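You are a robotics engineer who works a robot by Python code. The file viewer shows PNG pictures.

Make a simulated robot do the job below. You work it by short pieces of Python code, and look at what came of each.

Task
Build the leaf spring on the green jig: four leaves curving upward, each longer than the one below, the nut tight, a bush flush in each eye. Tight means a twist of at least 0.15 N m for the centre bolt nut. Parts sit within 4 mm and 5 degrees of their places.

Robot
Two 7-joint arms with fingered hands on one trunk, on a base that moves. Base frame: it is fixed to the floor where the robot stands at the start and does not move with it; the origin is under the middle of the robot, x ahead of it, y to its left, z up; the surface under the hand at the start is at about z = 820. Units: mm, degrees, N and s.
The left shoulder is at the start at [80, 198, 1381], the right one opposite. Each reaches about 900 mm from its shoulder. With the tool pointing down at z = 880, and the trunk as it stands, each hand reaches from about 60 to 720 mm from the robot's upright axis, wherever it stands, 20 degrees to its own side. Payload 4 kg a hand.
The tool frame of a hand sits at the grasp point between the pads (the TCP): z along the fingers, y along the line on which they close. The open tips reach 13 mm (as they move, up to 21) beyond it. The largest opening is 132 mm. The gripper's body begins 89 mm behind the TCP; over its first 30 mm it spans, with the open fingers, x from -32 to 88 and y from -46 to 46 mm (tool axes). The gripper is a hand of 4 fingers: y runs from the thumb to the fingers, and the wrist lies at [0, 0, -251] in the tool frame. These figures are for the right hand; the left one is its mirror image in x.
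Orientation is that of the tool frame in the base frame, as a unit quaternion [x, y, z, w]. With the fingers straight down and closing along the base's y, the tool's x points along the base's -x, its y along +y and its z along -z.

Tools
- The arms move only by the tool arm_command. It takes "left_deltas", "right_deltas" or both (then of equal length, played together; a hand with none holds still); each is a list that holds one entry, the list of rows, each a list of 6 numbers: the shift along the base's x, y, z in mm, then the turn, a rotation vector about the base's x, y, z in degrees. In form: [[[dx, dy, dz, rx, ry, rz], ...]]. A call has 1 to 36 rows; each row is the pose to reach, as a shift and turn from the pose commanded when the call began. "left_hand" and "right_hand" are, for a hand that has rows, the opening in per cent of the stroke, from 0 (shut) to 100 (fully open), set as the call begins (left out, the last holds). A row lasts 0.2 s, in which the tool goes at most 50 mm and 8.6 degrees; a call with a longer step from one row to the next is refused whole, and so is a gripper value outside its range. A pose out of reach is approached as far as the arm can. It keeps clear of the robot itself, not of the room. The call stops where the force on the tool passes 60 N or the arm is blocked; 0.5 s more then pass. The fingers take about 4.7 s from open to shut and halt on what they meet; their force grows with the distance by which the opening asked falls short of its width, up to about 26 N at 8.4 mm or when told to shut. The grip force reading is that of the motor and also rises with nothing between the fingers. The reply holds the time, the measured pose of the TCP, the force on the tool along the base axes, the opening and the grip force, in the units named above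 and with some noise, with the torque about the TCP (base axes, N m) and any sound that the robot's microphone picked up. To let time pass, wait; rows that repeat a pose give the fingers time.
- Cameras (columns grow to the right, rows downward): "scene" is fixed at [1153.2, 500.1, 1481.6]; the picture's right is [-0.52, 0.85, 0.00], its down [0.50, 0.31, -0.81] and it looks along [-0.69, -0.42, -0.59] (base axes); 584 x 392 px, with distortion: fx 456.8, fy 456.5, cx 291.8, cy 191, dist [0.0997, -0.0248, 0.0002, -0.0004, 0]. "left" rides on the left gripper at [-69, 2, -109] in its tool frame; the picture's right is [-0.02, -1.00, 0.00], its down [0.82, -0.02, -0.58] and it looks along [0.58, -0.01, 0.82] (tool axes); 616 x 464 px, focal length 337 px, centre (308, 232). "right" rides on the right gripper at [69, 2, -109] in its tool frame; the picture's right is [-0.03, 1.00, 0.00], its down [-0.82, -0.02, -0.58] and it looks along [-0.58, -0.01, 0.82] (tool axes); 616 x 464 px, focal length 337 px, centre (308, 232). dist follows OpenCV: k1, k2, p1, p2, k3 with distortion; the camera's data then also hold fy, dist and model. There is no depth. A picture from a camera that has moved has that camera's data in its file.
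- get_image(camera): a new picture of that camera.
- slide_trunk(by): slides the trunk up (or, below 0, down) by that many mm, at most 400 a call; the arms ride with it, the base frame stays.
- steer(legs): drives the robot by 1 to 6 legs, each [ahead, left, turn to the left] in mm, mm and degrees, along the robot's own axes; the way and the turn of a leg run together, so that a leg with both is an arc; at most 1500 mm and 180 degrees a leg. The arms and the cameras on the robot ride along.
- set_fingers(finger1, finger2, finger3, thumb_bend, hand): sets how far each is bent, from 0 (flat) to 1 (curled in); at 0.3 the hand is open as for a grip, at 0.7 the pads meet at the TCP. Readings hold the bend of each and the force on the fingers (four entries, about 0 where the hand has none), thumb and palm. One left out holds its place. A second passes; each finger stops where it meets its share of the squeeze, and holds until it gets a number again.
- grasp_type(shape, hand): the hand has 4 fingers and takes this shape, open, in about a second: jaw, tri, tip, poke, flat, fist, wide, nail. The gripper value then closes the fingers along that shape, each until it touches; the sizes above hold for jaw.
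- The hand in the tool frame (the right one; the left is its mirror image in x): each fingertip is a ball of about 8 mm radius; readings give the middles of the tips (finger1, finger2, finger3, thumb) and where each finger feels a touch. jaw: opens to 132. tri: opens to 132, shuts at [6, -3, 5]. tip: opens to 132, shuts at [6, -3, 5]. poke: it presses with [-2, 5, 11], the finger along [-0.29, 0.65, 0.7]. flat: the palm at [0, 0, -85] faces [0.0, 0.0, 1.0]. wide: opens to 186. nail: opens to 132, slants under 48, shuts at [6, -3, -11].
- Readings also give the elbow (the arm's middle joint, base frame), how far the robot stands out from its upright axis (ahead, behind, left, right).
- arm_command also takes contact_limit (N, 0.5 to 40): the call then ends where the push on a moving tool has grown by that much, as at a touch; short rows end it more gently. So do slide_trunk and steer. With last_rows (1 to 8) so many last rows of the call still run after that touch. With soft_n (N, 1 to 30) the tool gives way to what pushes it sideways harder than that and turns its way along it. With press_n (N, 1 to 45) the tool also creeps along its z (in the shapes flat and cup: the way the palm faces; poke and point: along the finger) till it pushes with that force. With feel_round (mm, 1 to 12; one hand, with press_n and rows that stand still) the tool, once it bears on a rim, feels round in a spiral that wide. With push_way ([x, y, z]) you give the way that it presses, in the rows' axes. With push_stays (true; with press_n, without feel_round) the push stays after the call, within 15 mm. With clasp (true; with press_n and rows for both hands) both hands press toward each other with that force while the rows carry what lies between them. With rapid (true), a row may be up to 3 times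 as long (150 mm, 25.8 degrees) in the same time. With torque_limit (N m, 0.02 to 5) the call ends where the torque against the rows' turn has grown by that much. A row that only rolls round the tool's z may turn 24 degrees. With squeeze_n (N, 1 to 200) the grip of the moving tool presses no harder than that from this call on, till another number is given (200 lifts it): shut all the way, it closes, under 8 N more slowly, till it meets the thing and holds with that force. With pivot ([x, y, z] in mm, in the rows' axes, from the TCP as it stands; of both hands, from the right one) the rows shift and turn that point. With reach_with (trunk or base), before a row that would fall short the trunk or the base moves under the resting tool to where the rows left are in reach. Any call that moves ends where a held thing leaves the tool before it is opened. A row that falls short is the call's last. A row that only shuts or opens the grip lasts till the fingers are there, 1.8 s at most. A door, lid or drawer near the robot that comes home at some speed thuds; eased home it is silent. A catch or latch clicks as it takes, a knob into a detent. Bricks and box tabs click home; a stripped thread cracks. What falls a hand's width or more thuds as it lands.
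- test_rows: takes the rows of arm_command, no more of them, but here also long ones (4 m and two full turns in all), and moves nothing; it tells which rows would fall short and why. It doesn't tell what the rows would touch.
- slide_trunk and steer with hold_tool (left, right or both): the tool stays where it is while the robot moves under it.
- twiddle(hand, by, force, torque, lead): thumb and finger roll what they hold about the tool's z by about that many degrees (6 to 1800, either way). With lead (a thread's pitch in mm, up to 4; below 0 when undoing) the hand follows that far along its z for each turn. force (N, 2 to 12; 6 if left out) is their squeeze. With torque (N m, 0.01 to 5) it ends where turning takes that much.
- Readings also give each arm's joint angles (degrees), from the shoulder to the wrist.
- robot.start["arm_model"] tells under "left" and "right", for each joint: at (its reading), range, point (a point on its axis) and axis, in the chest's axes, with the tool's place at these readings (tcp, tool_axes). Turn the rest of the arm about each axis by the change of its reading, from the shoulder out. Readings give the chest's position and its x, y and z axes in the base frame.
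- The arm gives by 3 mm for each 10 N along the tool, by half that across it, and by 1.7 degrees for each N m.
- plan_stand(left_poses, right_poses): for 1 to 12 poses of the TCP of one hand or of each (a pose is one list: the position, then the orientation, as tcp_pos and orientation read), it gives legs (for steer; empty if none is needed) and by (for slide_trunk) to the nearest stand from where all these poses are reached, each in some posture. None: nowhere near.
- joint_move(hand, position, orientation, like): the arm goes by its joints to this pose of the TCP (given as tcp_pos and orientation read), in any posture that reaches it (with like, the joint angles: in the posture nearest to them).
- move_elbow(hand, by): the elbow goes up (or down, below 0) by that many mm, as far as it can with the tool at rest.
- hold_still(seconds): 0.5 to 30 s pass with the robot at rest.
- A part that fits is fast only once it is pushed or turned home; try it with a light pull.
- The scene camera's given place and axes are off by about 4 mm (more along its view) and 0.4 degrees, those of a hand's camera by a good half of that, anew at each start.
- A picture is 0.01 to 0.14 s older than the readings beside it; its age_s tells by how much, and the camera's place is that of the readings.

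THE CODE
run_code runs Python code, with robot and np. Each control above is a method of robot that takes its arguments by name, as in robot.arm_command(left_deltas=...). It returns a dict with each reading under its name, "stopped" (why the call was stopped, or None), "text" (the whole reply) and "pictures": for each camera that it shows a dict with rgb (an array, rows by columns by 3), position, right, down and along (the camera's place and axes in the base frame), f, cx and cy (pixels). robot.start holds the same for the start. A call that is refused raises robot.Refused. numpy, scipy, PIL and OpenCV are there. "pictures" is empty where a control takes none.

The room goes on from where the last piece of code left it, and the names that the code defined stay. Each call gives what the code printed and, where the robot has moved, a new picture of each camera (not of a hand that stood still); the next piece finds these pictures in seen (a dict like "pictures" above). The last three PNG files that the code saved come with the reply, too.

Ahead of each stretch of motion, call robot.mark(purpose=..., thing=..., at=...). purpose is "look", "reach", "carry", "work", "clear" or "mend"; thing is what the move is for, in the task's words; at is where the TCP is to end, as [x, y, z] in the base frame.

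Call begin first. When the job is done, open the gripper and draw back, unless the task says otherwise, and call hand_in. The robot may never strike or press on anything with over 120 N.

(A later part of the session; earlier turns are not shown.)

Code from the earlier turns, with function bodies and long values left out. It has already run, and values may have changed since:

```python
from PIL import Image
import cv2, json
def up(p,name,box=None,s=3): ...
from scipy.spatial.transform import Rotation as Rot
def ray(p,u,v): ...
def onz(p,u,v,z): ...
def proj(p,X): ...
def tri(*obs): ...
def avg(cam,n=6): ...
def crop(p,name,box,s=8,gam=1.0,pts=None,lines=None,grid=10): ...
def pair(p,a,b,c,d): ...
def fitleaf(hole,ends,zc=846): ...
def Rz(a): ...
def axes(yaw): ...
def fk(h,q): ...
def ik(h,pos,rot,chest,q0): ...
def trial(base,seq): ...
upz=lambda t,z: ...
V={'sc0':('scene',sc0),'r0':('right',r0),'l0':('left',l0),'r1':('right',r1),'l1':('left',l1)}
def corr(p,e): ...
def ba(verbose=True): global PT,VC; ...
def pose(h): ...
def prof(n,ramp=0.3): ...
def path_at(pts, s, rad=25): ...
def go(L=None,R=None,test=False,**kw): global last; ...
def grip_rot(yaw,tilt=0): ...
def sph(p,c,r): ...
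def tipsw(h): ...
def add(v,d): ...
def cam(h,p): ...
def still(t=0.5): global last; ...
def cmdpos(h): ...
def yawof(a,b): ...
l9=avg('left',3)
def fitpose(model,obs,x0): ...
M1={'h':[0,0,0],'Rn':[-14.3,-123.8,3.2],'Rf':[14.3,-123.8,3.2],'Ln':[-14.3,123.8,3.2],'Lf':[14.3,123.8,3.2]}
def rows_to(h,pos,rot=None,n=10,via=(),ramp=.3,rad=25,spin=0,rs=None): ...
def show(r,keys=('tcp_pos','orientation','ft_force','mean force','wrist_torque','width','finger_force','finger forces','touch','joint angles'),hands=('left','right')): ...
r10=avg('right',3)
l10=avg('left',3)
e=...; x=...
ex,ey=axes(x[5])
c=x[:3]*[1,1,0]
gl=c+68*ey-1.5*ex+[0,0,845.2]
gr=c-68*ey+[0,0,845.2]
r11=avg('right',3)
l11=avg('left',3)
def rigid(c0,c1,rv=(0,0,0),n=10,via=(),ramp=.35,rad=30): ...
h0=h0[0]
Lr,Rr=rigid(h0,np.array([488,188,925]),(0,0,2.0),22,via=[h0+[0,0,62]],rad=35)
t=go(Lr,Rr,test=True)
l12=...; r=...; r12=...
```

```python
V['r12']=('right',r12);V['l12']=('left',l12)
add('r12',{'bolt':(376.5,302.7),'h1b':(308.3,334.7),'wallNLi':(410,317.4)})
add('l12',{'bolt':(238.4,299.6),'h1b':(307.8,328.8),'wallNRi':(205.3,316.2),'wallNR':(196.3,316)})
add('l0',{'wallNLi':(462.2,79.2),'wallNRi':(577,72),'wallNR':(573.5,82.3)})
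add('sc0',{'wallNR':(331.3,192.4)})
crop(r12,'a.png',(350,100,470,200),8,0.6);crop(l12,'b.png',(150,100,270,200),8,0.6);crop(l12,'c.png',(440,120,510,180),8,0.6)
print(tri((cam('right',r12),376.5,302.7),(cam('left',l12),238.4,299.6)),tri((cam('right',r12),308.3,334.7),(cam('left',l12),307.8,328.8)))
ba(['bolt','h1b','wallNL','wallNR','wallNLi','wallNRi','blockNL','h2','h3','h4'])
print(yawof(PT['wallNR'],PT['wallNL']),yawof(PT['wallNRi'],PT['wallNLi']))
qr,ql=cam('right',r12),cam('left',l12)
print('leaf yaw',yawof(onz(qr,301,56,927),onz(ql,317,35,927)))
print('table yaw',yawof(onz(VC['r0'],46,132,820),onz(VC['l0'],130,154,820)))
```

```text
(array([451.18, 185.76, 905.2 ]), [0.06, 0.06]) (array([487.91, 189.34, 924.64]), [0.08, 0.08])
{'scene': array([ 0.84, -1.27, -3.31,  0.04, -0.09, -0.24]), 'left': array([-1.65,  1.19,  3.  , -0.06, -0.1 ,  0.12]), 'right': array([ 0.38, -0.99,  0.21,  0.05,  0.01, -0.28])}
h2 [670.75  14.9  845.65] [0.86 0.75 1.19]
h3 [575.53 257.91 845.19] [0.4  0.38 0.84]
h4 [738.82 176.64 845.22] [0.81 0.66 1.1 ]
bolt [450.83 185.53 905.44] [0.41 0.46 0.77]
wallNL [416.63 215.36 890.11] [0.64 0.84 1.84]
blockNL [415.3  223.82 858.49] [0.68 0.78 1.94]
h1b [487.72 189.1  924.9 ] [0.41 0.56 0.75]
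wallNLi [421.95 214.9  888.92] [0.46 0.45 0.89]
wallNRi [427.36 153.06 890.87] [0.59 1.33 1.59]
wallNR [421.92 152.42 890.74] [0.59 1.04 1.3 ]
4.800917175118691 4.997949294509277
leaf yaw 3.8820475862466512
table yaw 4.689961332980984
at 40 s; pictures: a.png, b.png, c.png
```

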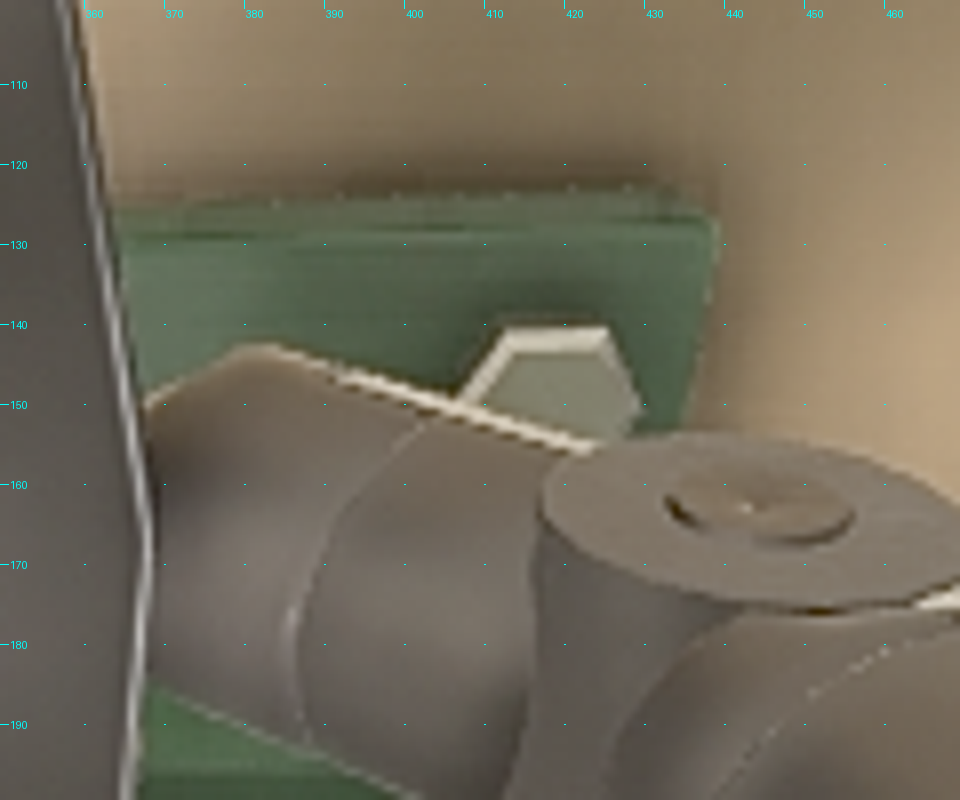

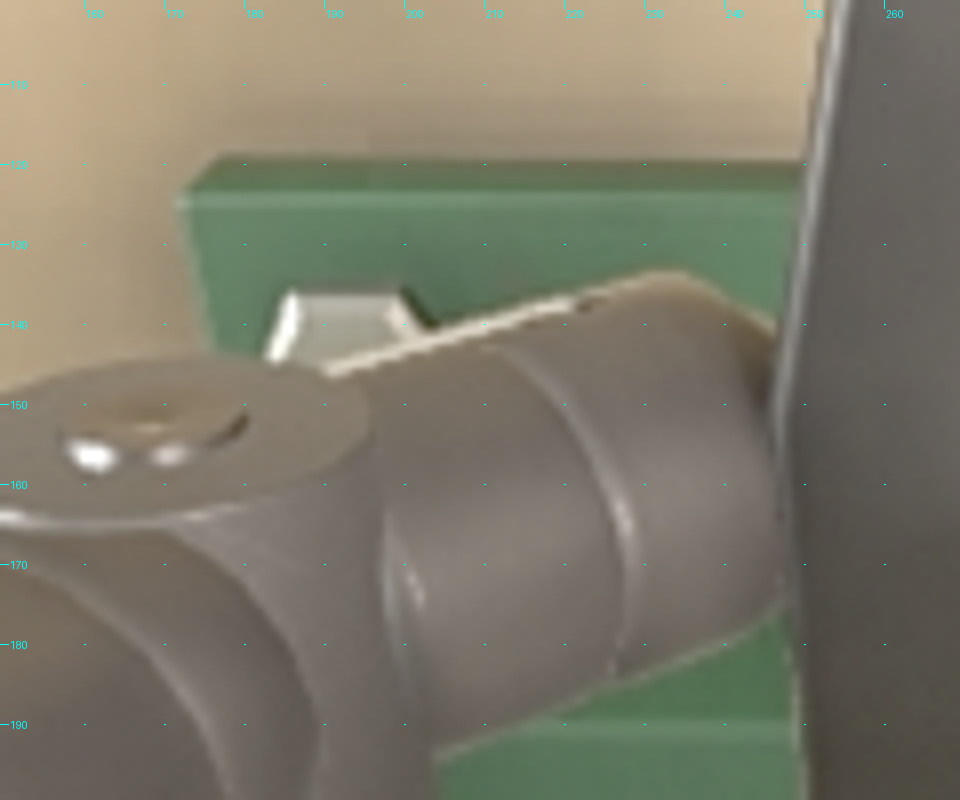

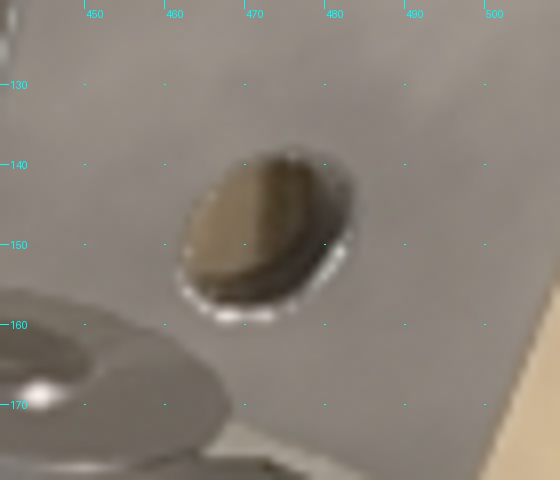

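```python
BOLT=np.array([450.95,185.6,905.4]);JY=4.7
def hole_now(ur,ul):
    global qr,ql
    qr,ql=cam('right',avg('right',2)),cam('left',avg('left',2))
    return tri((qr,*ur),(ql,*ul))
def track(p0,uv,p1,w=16,hh=None,sr=10):
    hh=hh or w;u,v=int(round(uv[0])),int(round(uv[1]));g=lambda p:np.sqrt(p['rgb'].astype(np.float32).mean(2))
    t=g(p0)[v-hh:v+hh+1,u-w:u+w+1];s=g(p1)[v-hh-sr:v+hh+sr+1,u-w-sr:u+w+sr+1]
    m=cv2.matchTemplate(s,t,cv2.TM_CCOEFF_NORMED);j,i=np.unravel_index(m[1:-1,1:-1].argmax(),m[1:-1,1:-1].shape);j+=1;i+=1
    f=lambda a,b,c:(a-c)/(2*(a-2*b+c))
    return (uv[0]+i-sr+f(*m[j,i-1:i+2]),uv[1]+j-sr+f(*m[j-1:j+2,i])),m[j,i]
def pair(name,qr,ql,box,s=6,gam=.6,**k):
    crop(qr,'_1.jpg',box,s,gam,**k);crop(ql,'_2.jpg',box,s,gam,**k)
    Image.fromarray(np.hstack([np.array(Image.open('_1.jpg')),np.array(Image.open('_2.jpg'))])).save(name)
def circ(c,r,n=(0,0,1)):
    n=np.array(n,float);a=np.cross(n,[.3,.5,.1]);a/=np.linalg.norm(a);b=np.cross(n,a)
    return [np.array(c)+r*(a*np.cos(t)+b*np.sin(t)) for t in np.linspace(0,2*np.pi,40)]
h=tri((qr,308.3,334.7),(ql,307.8,328.8))[0]
tgt=np.r_[BOLT[:2],914.5]
r=go(*rigid(h,tgt,(0,0,JY-3.88),7,via=[tgt+[6,0,8]],rad=8,ramp=.45));show(r)
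print(hole_now((308.3,334.7),(307.8,328.8)),yawof(onz(qr,301,56,917),onz(ql,317,35,917)))
h=tri((qr,308.3,334.7),(ql,307.8,328.8))[0]
pair('a.png',qr,ql,(235,260,385,370),6,lines=[circ(h,6)])
```

```text
t 42.0 stopped: None
  left {'tcp_pos': [444.5, 252.4, 912.9], 'orientation': [0.735, -0.678, 0.0, -0.001], 'ft_force': [1.6, -3.1, -3.1], 'wrist_torque': [-0.01, 0.03, 0.08], 'width': 41.9, 'finger_force': 8.6, 'finger forces': [6.7, 5.3, 6.9, 0.0, 6.3, 0.1], 'touch': [[-18.6, 22.6, 5.1], [17.3, 22.2, 4.8], [18.7, -23.5, 5.4], [-17.6, -23.4, 5.6]], 'joint angles': [-36.7, -40.6, 37.7, 114.2, 57.2, -144.6, -81.4]}
  right {'tcp_pos': [456.0, 117.1, 913.4], 'orientation': [0.735, -0.678, 0.001, 0.004], 'ft_force': [-1.1, 2.9, -2.3], 'wrist_torque': [0.02, -0.01, 0.09], 'width': 42.5, 'finger_force': 11.8, 'finger forces': [8.6, 9.7, 8.8, 0.0, 8.2, 0.0], 'touch': [[18.0, 22.1, 5.1], [-18.2, 21.7, 4.9], [-18.4, -22.9, 4.7], [18.9, -22.2, 5.0]], 'joint angles': [-35.7, -52.6, 60.4, 96.9, 130.7, 133.0, -18.0]}
(array([450.89, 184.86, 913.53]), [0.06, 0.06]) 4.509539148125289
at 42 s; pictures: scene, right, left, a.png
```

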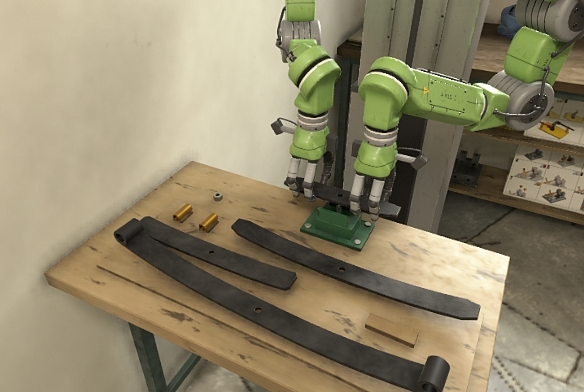

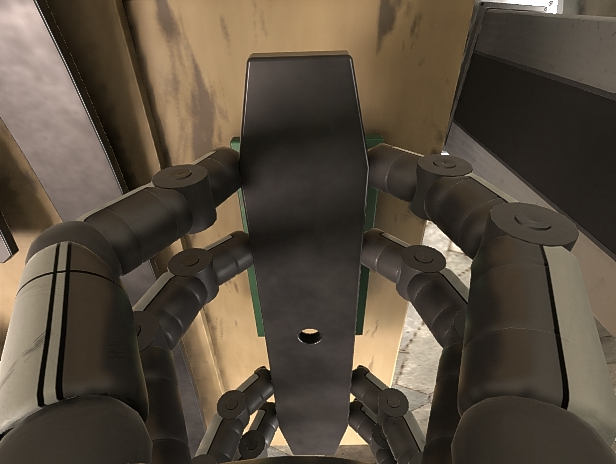

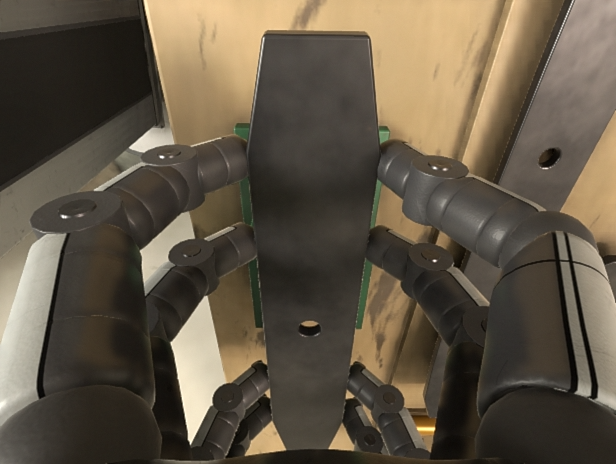

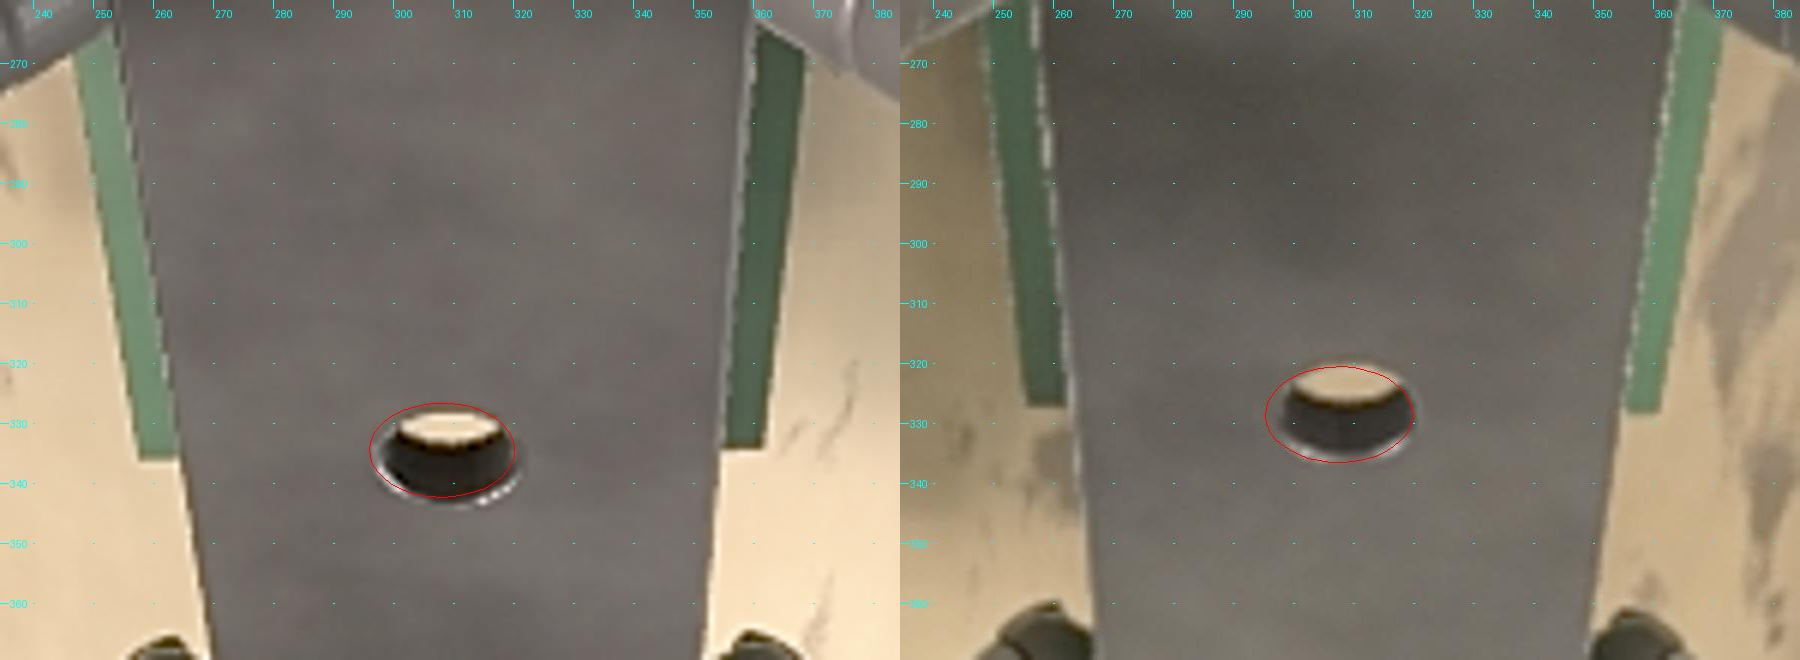

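```python
r13,l13=avg('right',2),avg('left',2)
V['r13']=('right',r13);V['l13']=('left',l13)
add('r13',{'h1c':(309.3,336),'wallFL':(257.5,336.2),'wallNL':(361.5,334)})
add('l13',{'h1c':(308.7,328.5),'wallNR':(255.6,327.3),'wallFR':(361,328.5)})
add('sc0',{'wallFL':(348.3,217.3),'wallFR':(318.6,208.5)})
dz=-np.array([1,2.2,3.5,5,7,10,14,18,22,26,30.5,35,39,42.5,45,47,48.3,49.2,49.2])
r=go(np.outer(dz,[0,0,1,0,0,0]),np.outer(dz,[0,0,1,0,0,0]),contact_limit=5);show(r)
print(hole_now((309.3,336),(308.7,328.5)))
pair('a.png',qr,ql,(215,130,405,400),4.5)
```

```text
t 46.1 stopped: stopped in row 18 (left hand): the force on the tool changed by as much as was asked; the commanded pose now lies on the row's line, as far along as the tool got
  left {'tcp_pos': [446.2, 252.4, 867.2], 'orientation': [0.734, -0.679, 0.0, -0.001], 'ft_force': [-0.2, -1.1, -2.3], 'wrist_torque': [0.01, 0.04, 0.02], 'width': 43.1, 'finger_force': 9.4, 'finger forces': [7.2, 7.2, 8.2, 0.0, 6.8, 0.0], 'touch': [[-18.0, 23.6, 4.8], [18.9, 23.4, 4.9], [19.5, -23.8, 5.0], [-18.6, -22.1, 4.9]], 'joint angles': [-36.4, -36.3, 27.9, 112.6, 47.7, -131.4, -91.3]}
  right {'tcp_pos': [454.2, 117.1, 865.0], 'orientation': [0.734, -0.679, 0.002, 0.004], 'ft_force': [0.4, 2.8, -2.3], 'wrist_torque': [0.01, 0.0, -0.05], 'width': 42.5, 'finger_force': 11.4, 'finger forces': [9.4, 8.8, 9.6, 0.0, 9.0, 0.1], 'touch': [[17.7, 22.1, 5.0], [-18.2, 21.7, 5.5], [-17.8, -23.1, 4.1], [17.7, -23.2, 3.2]], 'joint angles': [-36.0, -47.9, 51.4, 95.2, 137.1, 123.0, -11.1]}
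   stopped in row 18 (left hand) the force on the tool changed by as much as was asked; the commanded pose now lies on the row's line, as far along as the tool got
(array([450.73, 184.78, 868.27]), [0.58, 0.58])
at 46 s; pictures: scene, right, left, a.png
```

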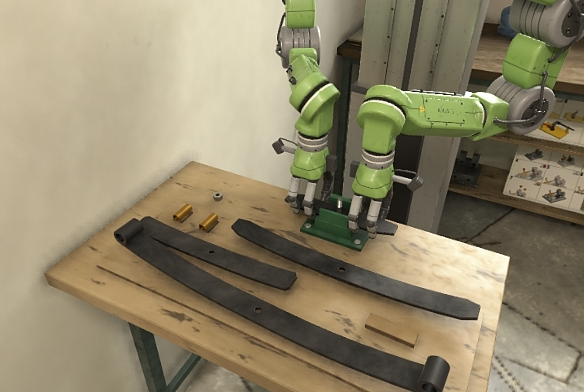

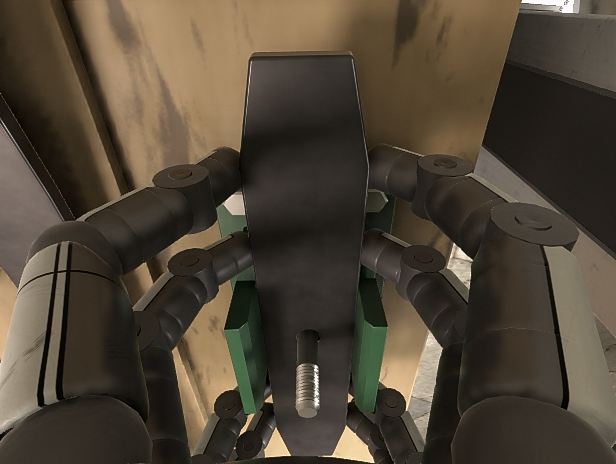

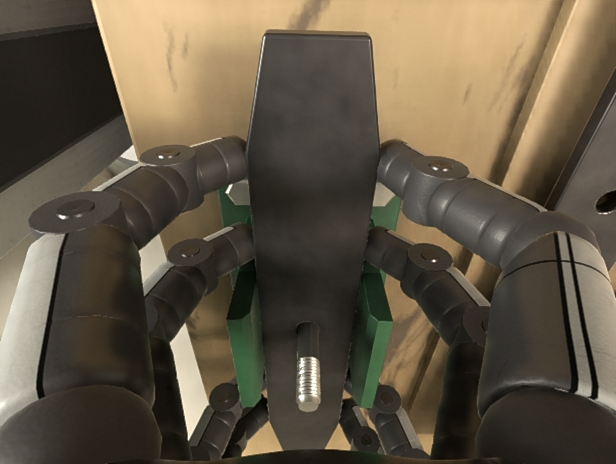

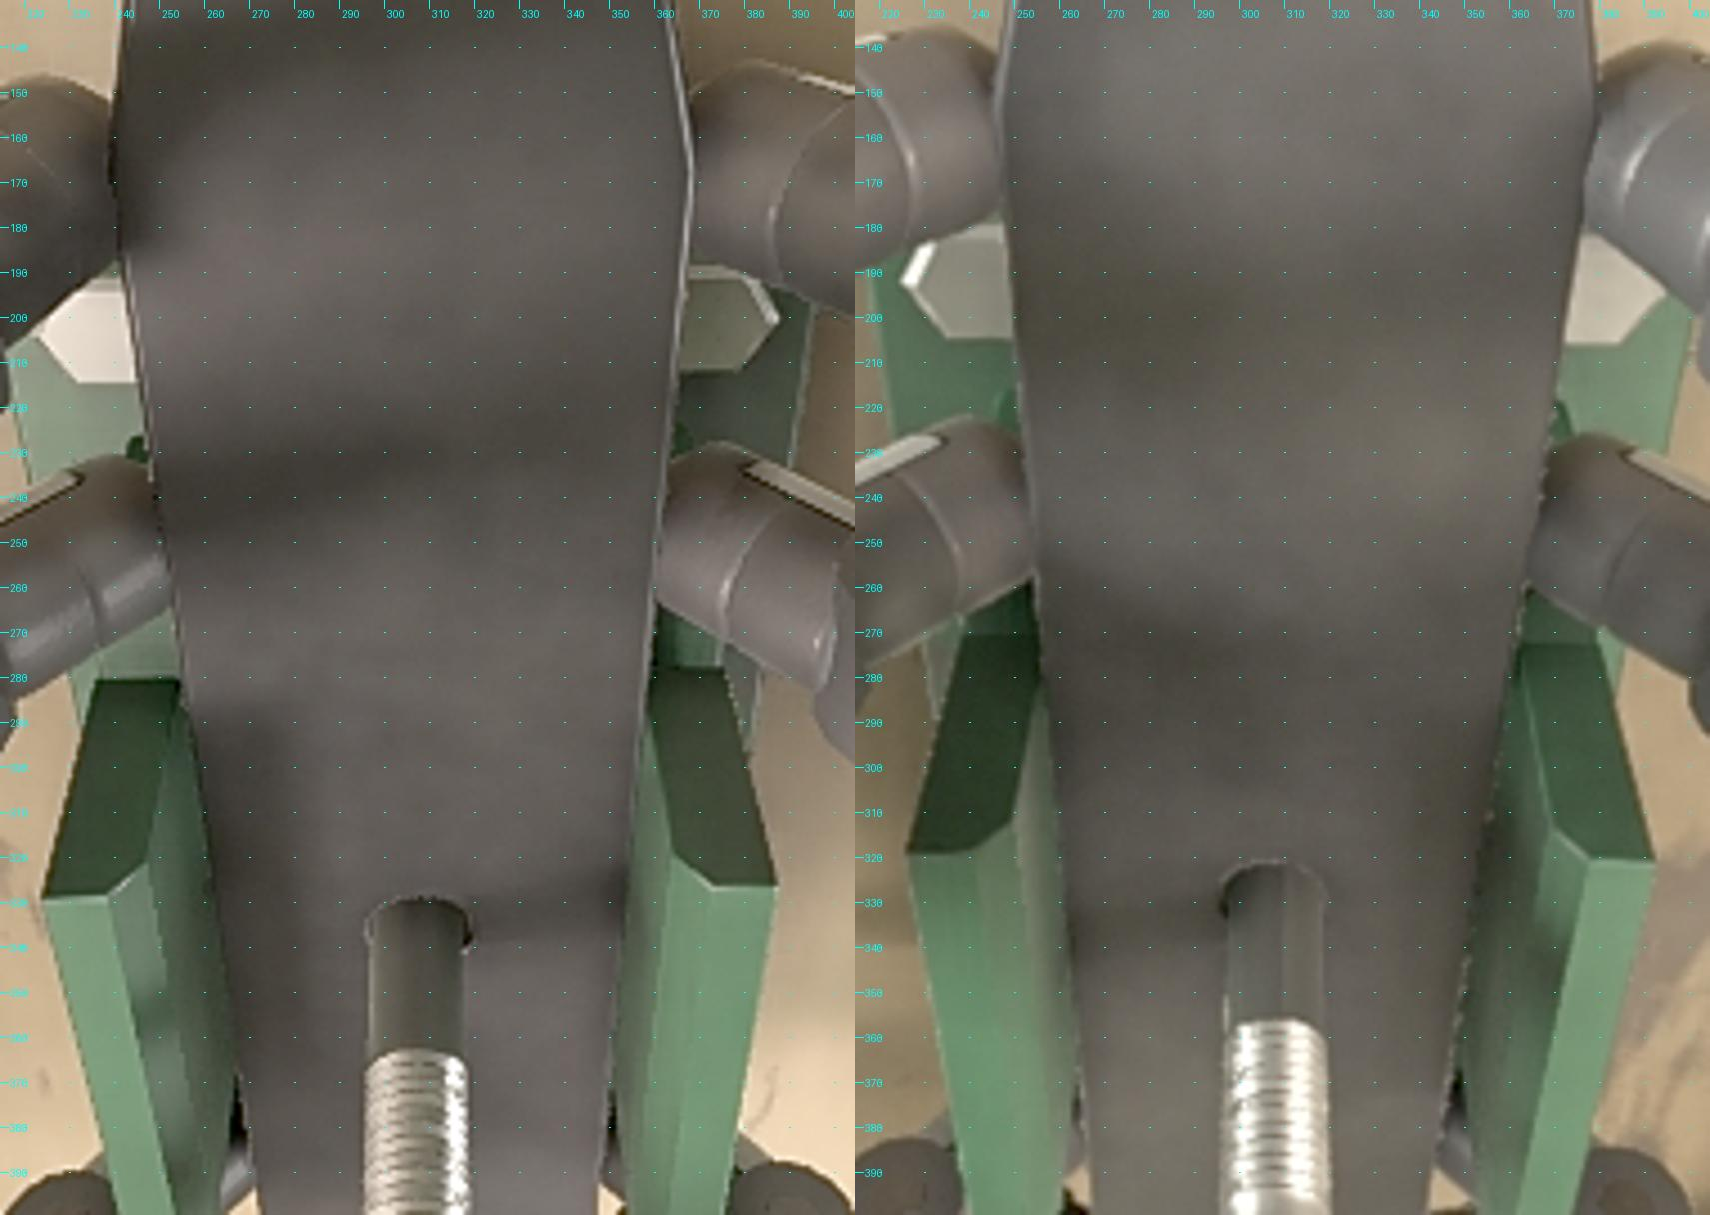

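```python
print(cmdpos('left'),cmdpos('right'))
dl=863.6-cmdpos('left')[2];dr=863.6-cmdpos('right')[2]
s=np.array([.4,.75,1,1,1])
r=go(np.outer(s,[0,0,dl,0,0,0]),np.outer(s,[0,0,dr,0,0,0]));show(r)
r14,l14=avg('right',2),avg('left',2)
pair('a.png',r14,l14,(215,270,405,430),4.5)
```

```text
[444.32 252.26 866.  ] [455.94 116.83 866.73]
t 47.6 stopped: None
  left {'tcp_pos': [444.3, 252.0, 866.3], 'orientation': [0.735, -0.678, 0.001, 0.0], 'ft_force': [0.8, 1.2, 3.7], 'mean force': [0.41, 1.29, 3.04], 'wrist_torque': [-0.05, 0.0, 0.07], 'width': 42.5, 'finger_force': 12.0, 'finger forces': [9.0, 9.9, 10.6, 0.1, 9.1, 0.0], 'touch': [[-18.9, 21.2, 3.6], [19.4, 23.6, 5.0], [19.0, -23.9, 5.0], [-18.1, -21.9, 5.2]], 'joint angles': [-36.4, -36.3, 27.8, 112.6, 47.5, -131.0, -91.4]}
  right {'tcp_pos': [456.2, 117.2, 866.9], 'orientation': [0.734, -0.679, 0.003, 0.003], 'ft_force': [0.3, 0.5, 2.3], 'mean force': [0.09, 0.94, 3.12], 'wrist_torque': [-0.03, -0.04, 0.04], 'width': 42.5, 'finger_force': 11.5, 'finger forces': [9.3, 9.8, 9.9, 0.0, 9.5, 0.0], 'touch': [[18.2, 21.8, 4.8], [-18.8, 21.7, 4.8], [-18.3, -22.9, 4.4], [18.0, -22.9, 3.6]], 'joint angles': [-35.9, -47.7, 51.3, 95.1, 137.1, 122.8, -11.2]}
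at 48 s; pictures: scene, a.png
```

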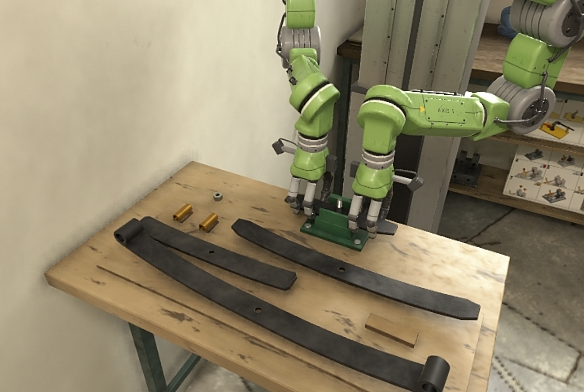

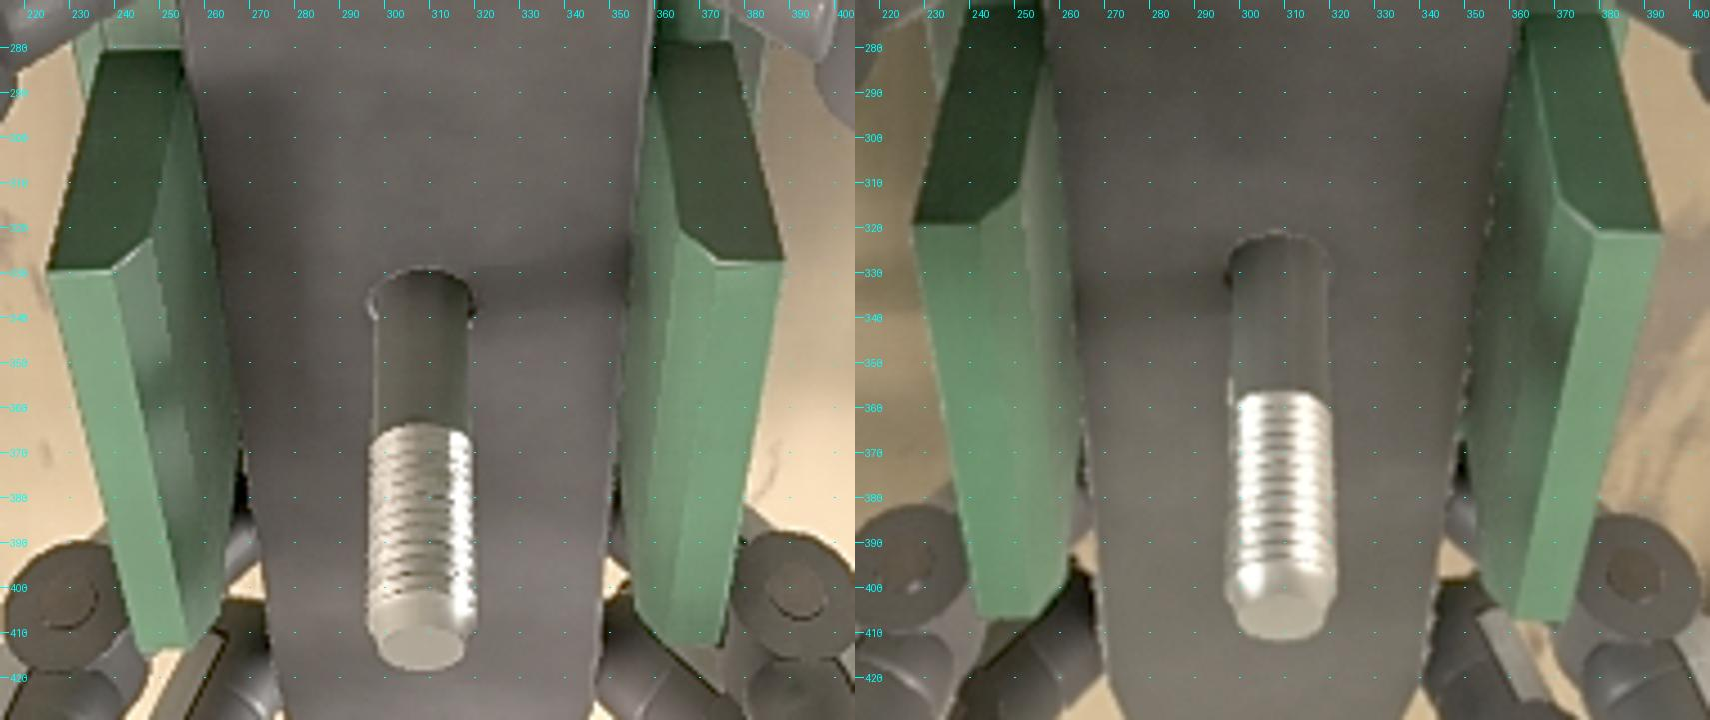

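```python
V['r14']=('right',r14);V['l14']=('left',l14)
add('r14',{'wallFR':(225,329.5),'wallNR':(388.8,327.2),'wallFL':(245,415),'wallNL':(375,413),'bolt':(308.3,413.6),'h1d':(308.2,336.8)})
add('l14',{'wallNL':(227.3,319.2),'wallFL':(394,321),'wallNR':(242.3,407),'wallFR':(372.3,407.6),'bolt':(309.2,406.7),'h1d':(308.6,328.8)})
ba(['bolt','h1d','wallNL','wallNR','wallFL','wallFR','h2','l2Ln','l2Lf'])
robot.mark(purpose='clear',thing='shortest leaf',at=[456,117,920])
r=go([[0,0,2,0,0,0]]*2,[[0,0,2,0,0,0]]*2,left_hand=39,right_hand=39);show(r,keys=('tcp_pos','width','finger forces'))
ex,ey=axes(3.45);c=np.array([670.8,14.9,886])
gl,gr=c+69*ey,c-69*ey
Lr=rows_to('left',gl,grip_rot(3.45),18,via=[[446,254,926],[560,170,926]],rad=35)
Rr=rows_to('right',gr,grip_rot(3.45),18,via=[[457,115,926],[569,31,926]],rad=35)
t=go(Lr,Rr,test=True);print(t)
if t.startswith('every') and min(r['left_width'],r['right_width'])>46:
    robot.mark(purpose='reach',thing='second leaf',at=[gr[0],gr[1],845])
    r=go(Lr,Rr);show(r)
    r15,l15=avg('right',3),avg('left',3)
    crop(r15,'a.png',(150,0,616,440),3,0.5)
    crop(l15,'b.png',(100,0,500,440),3,0.5)
```

```text
{'scene': array([ 1.82, -2.55, -2.48, -0.1 , -0.16, -0.25]), 'left': array([-1.98,  1.29,  3.4 ,  0.01, -0.06,  0.15]), 'right': array([ 0.37, -0.9 ,  0.47,  0.08, -0.01, -0.31])}
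h2 [671.23  14.82 844.72] [0.79 0.72 1.13]
bolt [450.94 185.54 904.42] [0.31 0.35 0.65]
l2Ln [637.67 192.23 854.35] [0.62 0.53 1.08]
l2Lf [682.08 194.91 854.26] [0.7  0.58 1.05]
wallNL [416.52 214.99 888.03] [0.33 0.35 0.66]
wallNR [421.81 151.22 888.24] [0.35 0.39 0.65]
wallFL [480.03 220.51 888.26] [0.35 0.39 0.66]
wallFR [485.06 156.47 888.15] [0.36 0.4  0.66]
h1d [450.87 186.16 866.78] [0.35 0.4  0.67]
t 48.5 stopped: None
  left {'tcp_pos': [443.6, 252.0, 865.8], 'width': 48.6, 'finger forces': [0.1, 0.7, 1.2, 0.0, 0.0, 0.0]}
  right {'tcp_pos': [455.1, 116.2, 863.9], 'width': 49.0, 'finger forces': [0.0, 0.0, 0.1, 0.0, 0.0, 0.0]}
every row is in reach
left fingertips at the last pose, as now bent (base frame): [[635.0, 100.0, 881.0], [637.0, 64.0, 881.0], [699.0, 68.0, 882.0], [697.0, 104.0, 881.0]]
right fingertips at the last pose, as now bent (base frame): [[645.0, -74.0, 881.0], [643.0, -38.0, 881.0], [705.0, -34.0, 881.0], [708.0, -70.0, 881.0]]
t 53.2 stopped: None
  left {'tcp_pos': [666.1, 83.5, 885.3], 'orientation': [0.731, -0.683, 0.0, 0.001], 'ft_force': [0.2, 0.4, 0.5], 'wrist_torque': [0.0, 0.01, 0.0], 'width': 51.6, 'finger_force': 0.1, 'finger forces': [0.1, 0.0, 0.1, 0.0, 0.0, 0.1], 'joint angles': [-36.8, 17.4, 22.1, 60.8, 43.6, -124.7, -95.6]}
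  right {'tcp_pos': [675.2, -53.1, 884.8], 'orientation': [0.728, -0.686, 0.001, -0.002], 'ft_force': [0.6, 0.0, -0.5], 'wrist_torque': [0.0, -0.01, -0.01], 'width': 50.6, 'finger_force': 0.1, 'finger forces': [0.0, 0.1, 0.1, 0.0, 0.0, 0.1], 'joint angles': [5.3, -14.2, 55.3, 59.0, 136.8, 124.1, -52.1]}
at 53 s; pictures: scene, right, left, a.png, b.png
```

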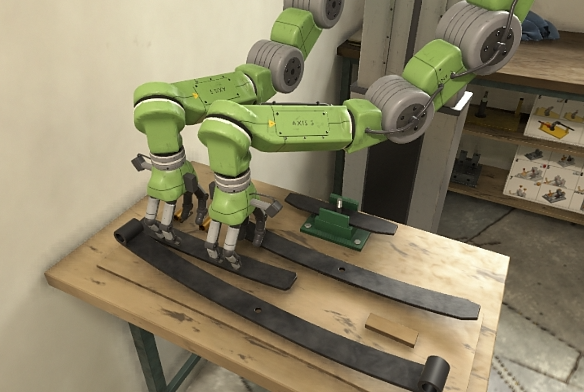

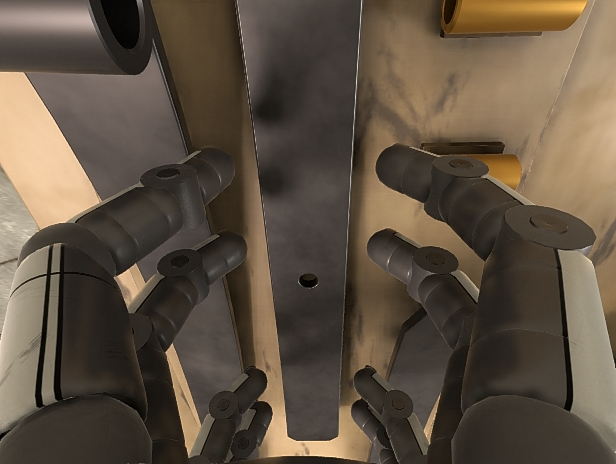

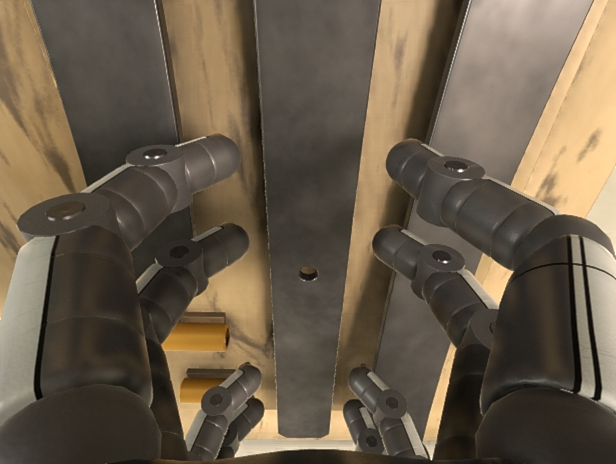

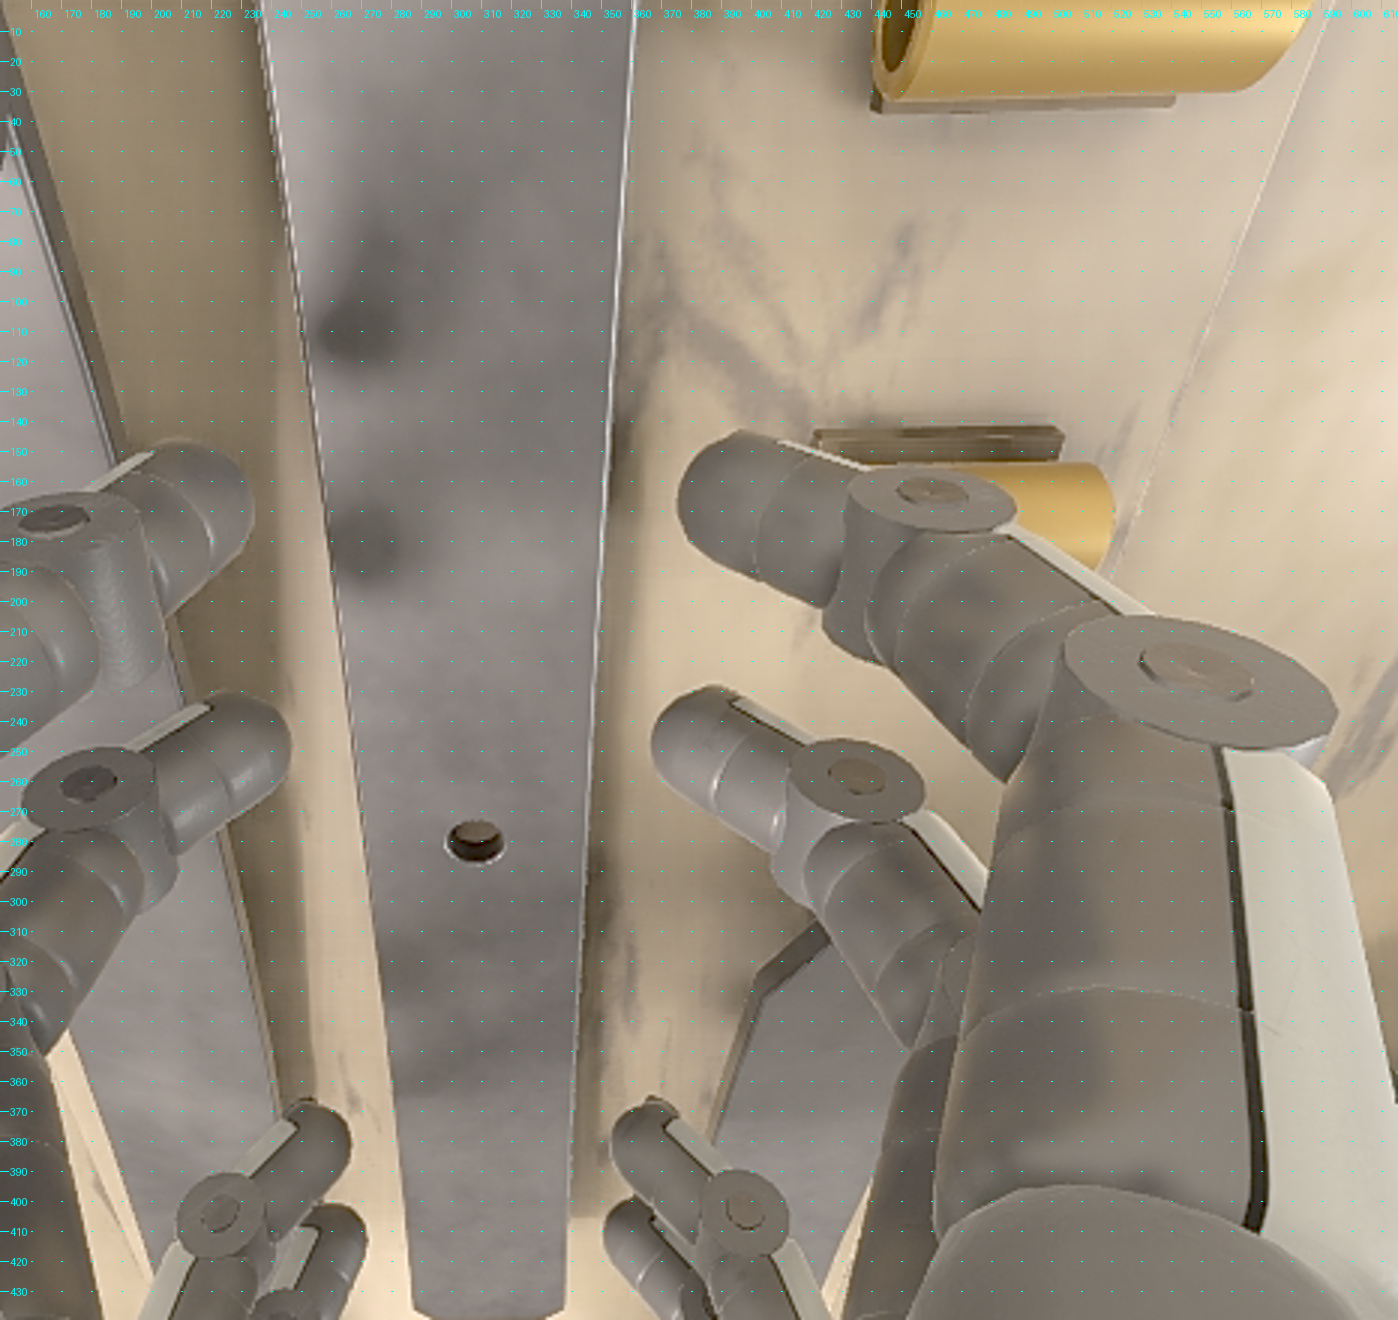

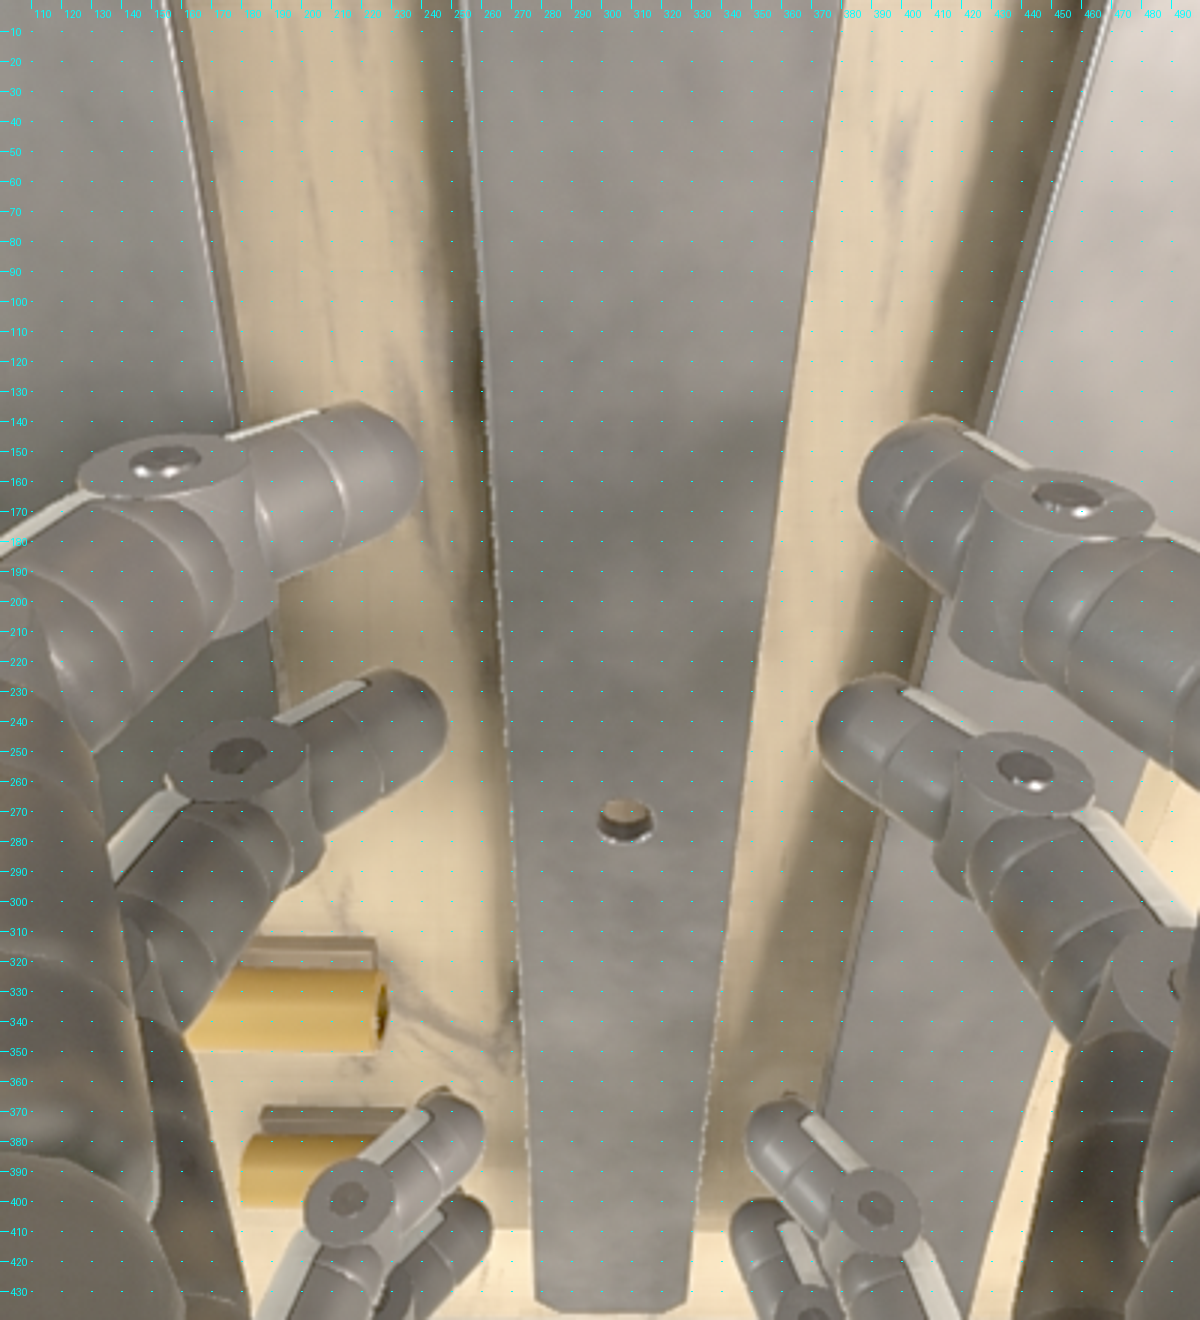

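```python
qr,ql=cam('right',r15),cam('left',l15)
h2=tri((qr,308,280.3),(ql,308.3,273.3));print(h2);h2=h2[0]
sag=lambda d:np.maximum(0,abs(d)-64.5)**2/1400
def onleaf(q,u,v,yc,z0=845):
    X=onz(q,u,v,z0)
    for i in range(8): X=onz(q,u,v,z0+sag(X[1]-yc))
    return X
a=[onleaf(qr,235.3,10,15),onleaf(qr,361.7,10,15)];b=[onleaf(ql,253,10,15),onleaf(ql,379,10,15)];print(a,b,yawof(a[0],b[1]),yawof(a[1],b[0]))
print('leaf4 edge',[onleaf(qr,u,v,176.6) for u,v in ((152,40),(188,150),(205,215),(222,275),(238,350))],[onleaf(ql,u,v,176.6) for u,v in((468,0),(429,140),(410,210),(390,295))])
print('leaf3 edge',[onleaf(ql,u,v,258) for u,v in((157,0),(179,140),(189,215))])
print('bush',onz(ql,227,335,837),onz(qr,447,5,837),onz(qr,518,170,837))
```

```text
(array([671.85,  17.89, 844.78]), [0.5, 0.5])
[array([ 703.73, -116.62,  848.22]), array([ 658.32, -118.39,  848.39])] [array([640.05, 143.91, 847.96]), array([684.64, 147.98, 848.35])] 4.126016852695914 3.9840181933706247
leaf4 edge [array([ 722.92, -109.55,  880.09]), array([721.99, -71.38, 869.05]), array([722.37, -36.4 , 860.75]), array([721.09,   8.66, 852.64]), array([719.75,  87.5 , 845.43])] [array([716.38, 153.77, 845.  ]), array([717.69, 102.23, 845.07]), array([718.32,  66.48, 846.49]), array([719.7 ,  11.92, 852.17])]
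leaf3 edge [array([606.1 , 143.75, 846.77]), array([609.15,  94.91, 851.94]), array([611.18,  60.88, 857.56])]
bush [619.55 -53.1  837.  ] [ 624.42 -120.94  837.  ] [570.18 -54.58 837.  ]
at 53 s; pictures: none, as the robot has not moved
```

```python
yaw=3.95;ex,ey=axes(yaw);c=np.r_[h2[:2],844.6]
gl,gr=c+69*ey,c-69*ey
r=go(rows_to('left',gl,grip_rot(yaw),11,via=[gl+[0,0,26]],rad=8),rows_to('right',gr,grip_rot(yaw),11,via=[gr+[0,0,26]],rad=8),contact_limit=7);show(r);print(gl,gr)
```

```text
t 56.0 stopped: None
  left {'tcp_pos': [666.6, 87.5, 845.2], 'orientation': [0.731, -0.683, 0.0, 0.001], 'ft_force': [-0.1, 0.3, -0.1], 'wrist_torque': [-0.02, -0.02, 0.0], 'width': 51.6, 'finger_force': 0.1, 'finger forces': [0.0, 0.0, 0.0, 0.0, 0.1, 0.0], 'joint angles': [-36.5, 19.4, 16.6, 57.7, 38.0, -114.8, -101.5]}
  right {'tcp_pos': [676.1, -50.9, 845.1], 'orientation': [0.732, -0.681, -0.002, 0.001], 'ft_force': [-0.3, 0.3, 0.0], 'wrist_torque': [0.0, 0.02, 0.03], 'width': 51.2, 'finger_force': 0.0, 'finger forces': [0.0, 0.0, 0.8, 0.0, 0.0, 0.1], 'touch': [None, None, [-18.3, -56.4, -15.0], None], 'joint angles': [4.9, -10.9, 48.4, 57.1, 141.1, 116.2, -47.7]}
[667.1   86.73 844.6 ] [676.6  -50.95 844.6 ]
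at 56 s; pictures: scene, right, left
```

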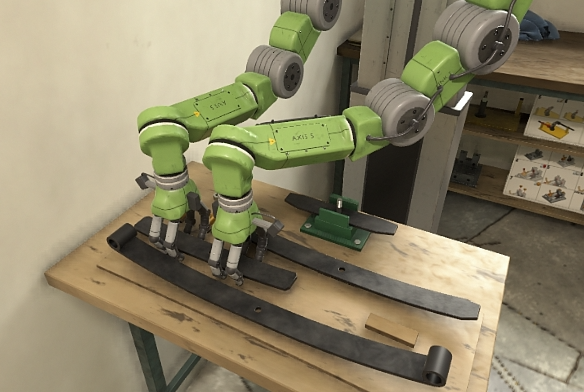

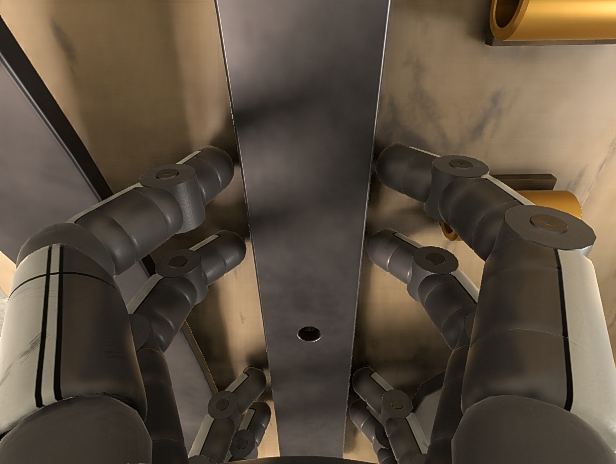

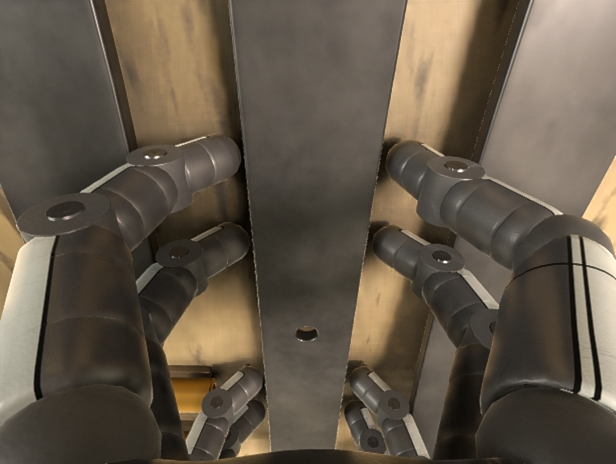

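```python
r=go([[0]*6]*2,[[0]*6]*2,left_hand=28.7,right_hand=29);show(r)
r16,l16=avg('right',3),avg('left',3)
pair('a.png',r16,l16,(215,130,405,370),4.5)
```

```text
t 58.1 stopped: None
  left {'tcp_pos': [666.8, 87.5, 844.7], 'orientation': [0.731, -0.683, 0.0, 0.001], 'ft_force': [-1.0, -1.0, -0.6], 'mean force': [-0.37, -0.06, 0.07], 'wrist_torque': [-0.01, -0.03, -0.02], 'width': 41.2, 'finger_force': 10.8, 'finger forces': [9.4, 9.4, 9.2, 0.0, 9.0, 0.0], 'touch': [[-18.6, 22.9, 4.6], [17.8, 22.2, 5.4], [17.6, -21.5, 4.6], [-17.5, -21.4, 5.1]], 'joint angles': [-36.5, 19.4, 16.6, 57.7, 38.0, -114.7, -101.6]}
  right {'tcp_pos': [676.0, -49.5, 843.8], 'orientation': [0.731, -0.682, -0.003, 0.001], 'ft_force': [-1.6, -0.1, 0.5], 'mean force': [-0.71, 0.13, 0.14], 'wrist_torque': [0.0, 0.01, -0.03], 'width': 41.3, 'finger_force': 8.8, 'finger forces': [7.1, 7.0, 6.7, 0.0, 6.5, 0.0], 'touch': [[17.2, 22.7, 5.2], [-17.6, 22.9, 5.5], [-18.1, -22.7, 4.3], [18.1, -22.2, 5.5]], 'joint angles': [4.9, -10.8, 48.3, 57.0, 141.2, 116.1, -47.6]}
at 58 s; pictures: scene, right, left, a.png
```

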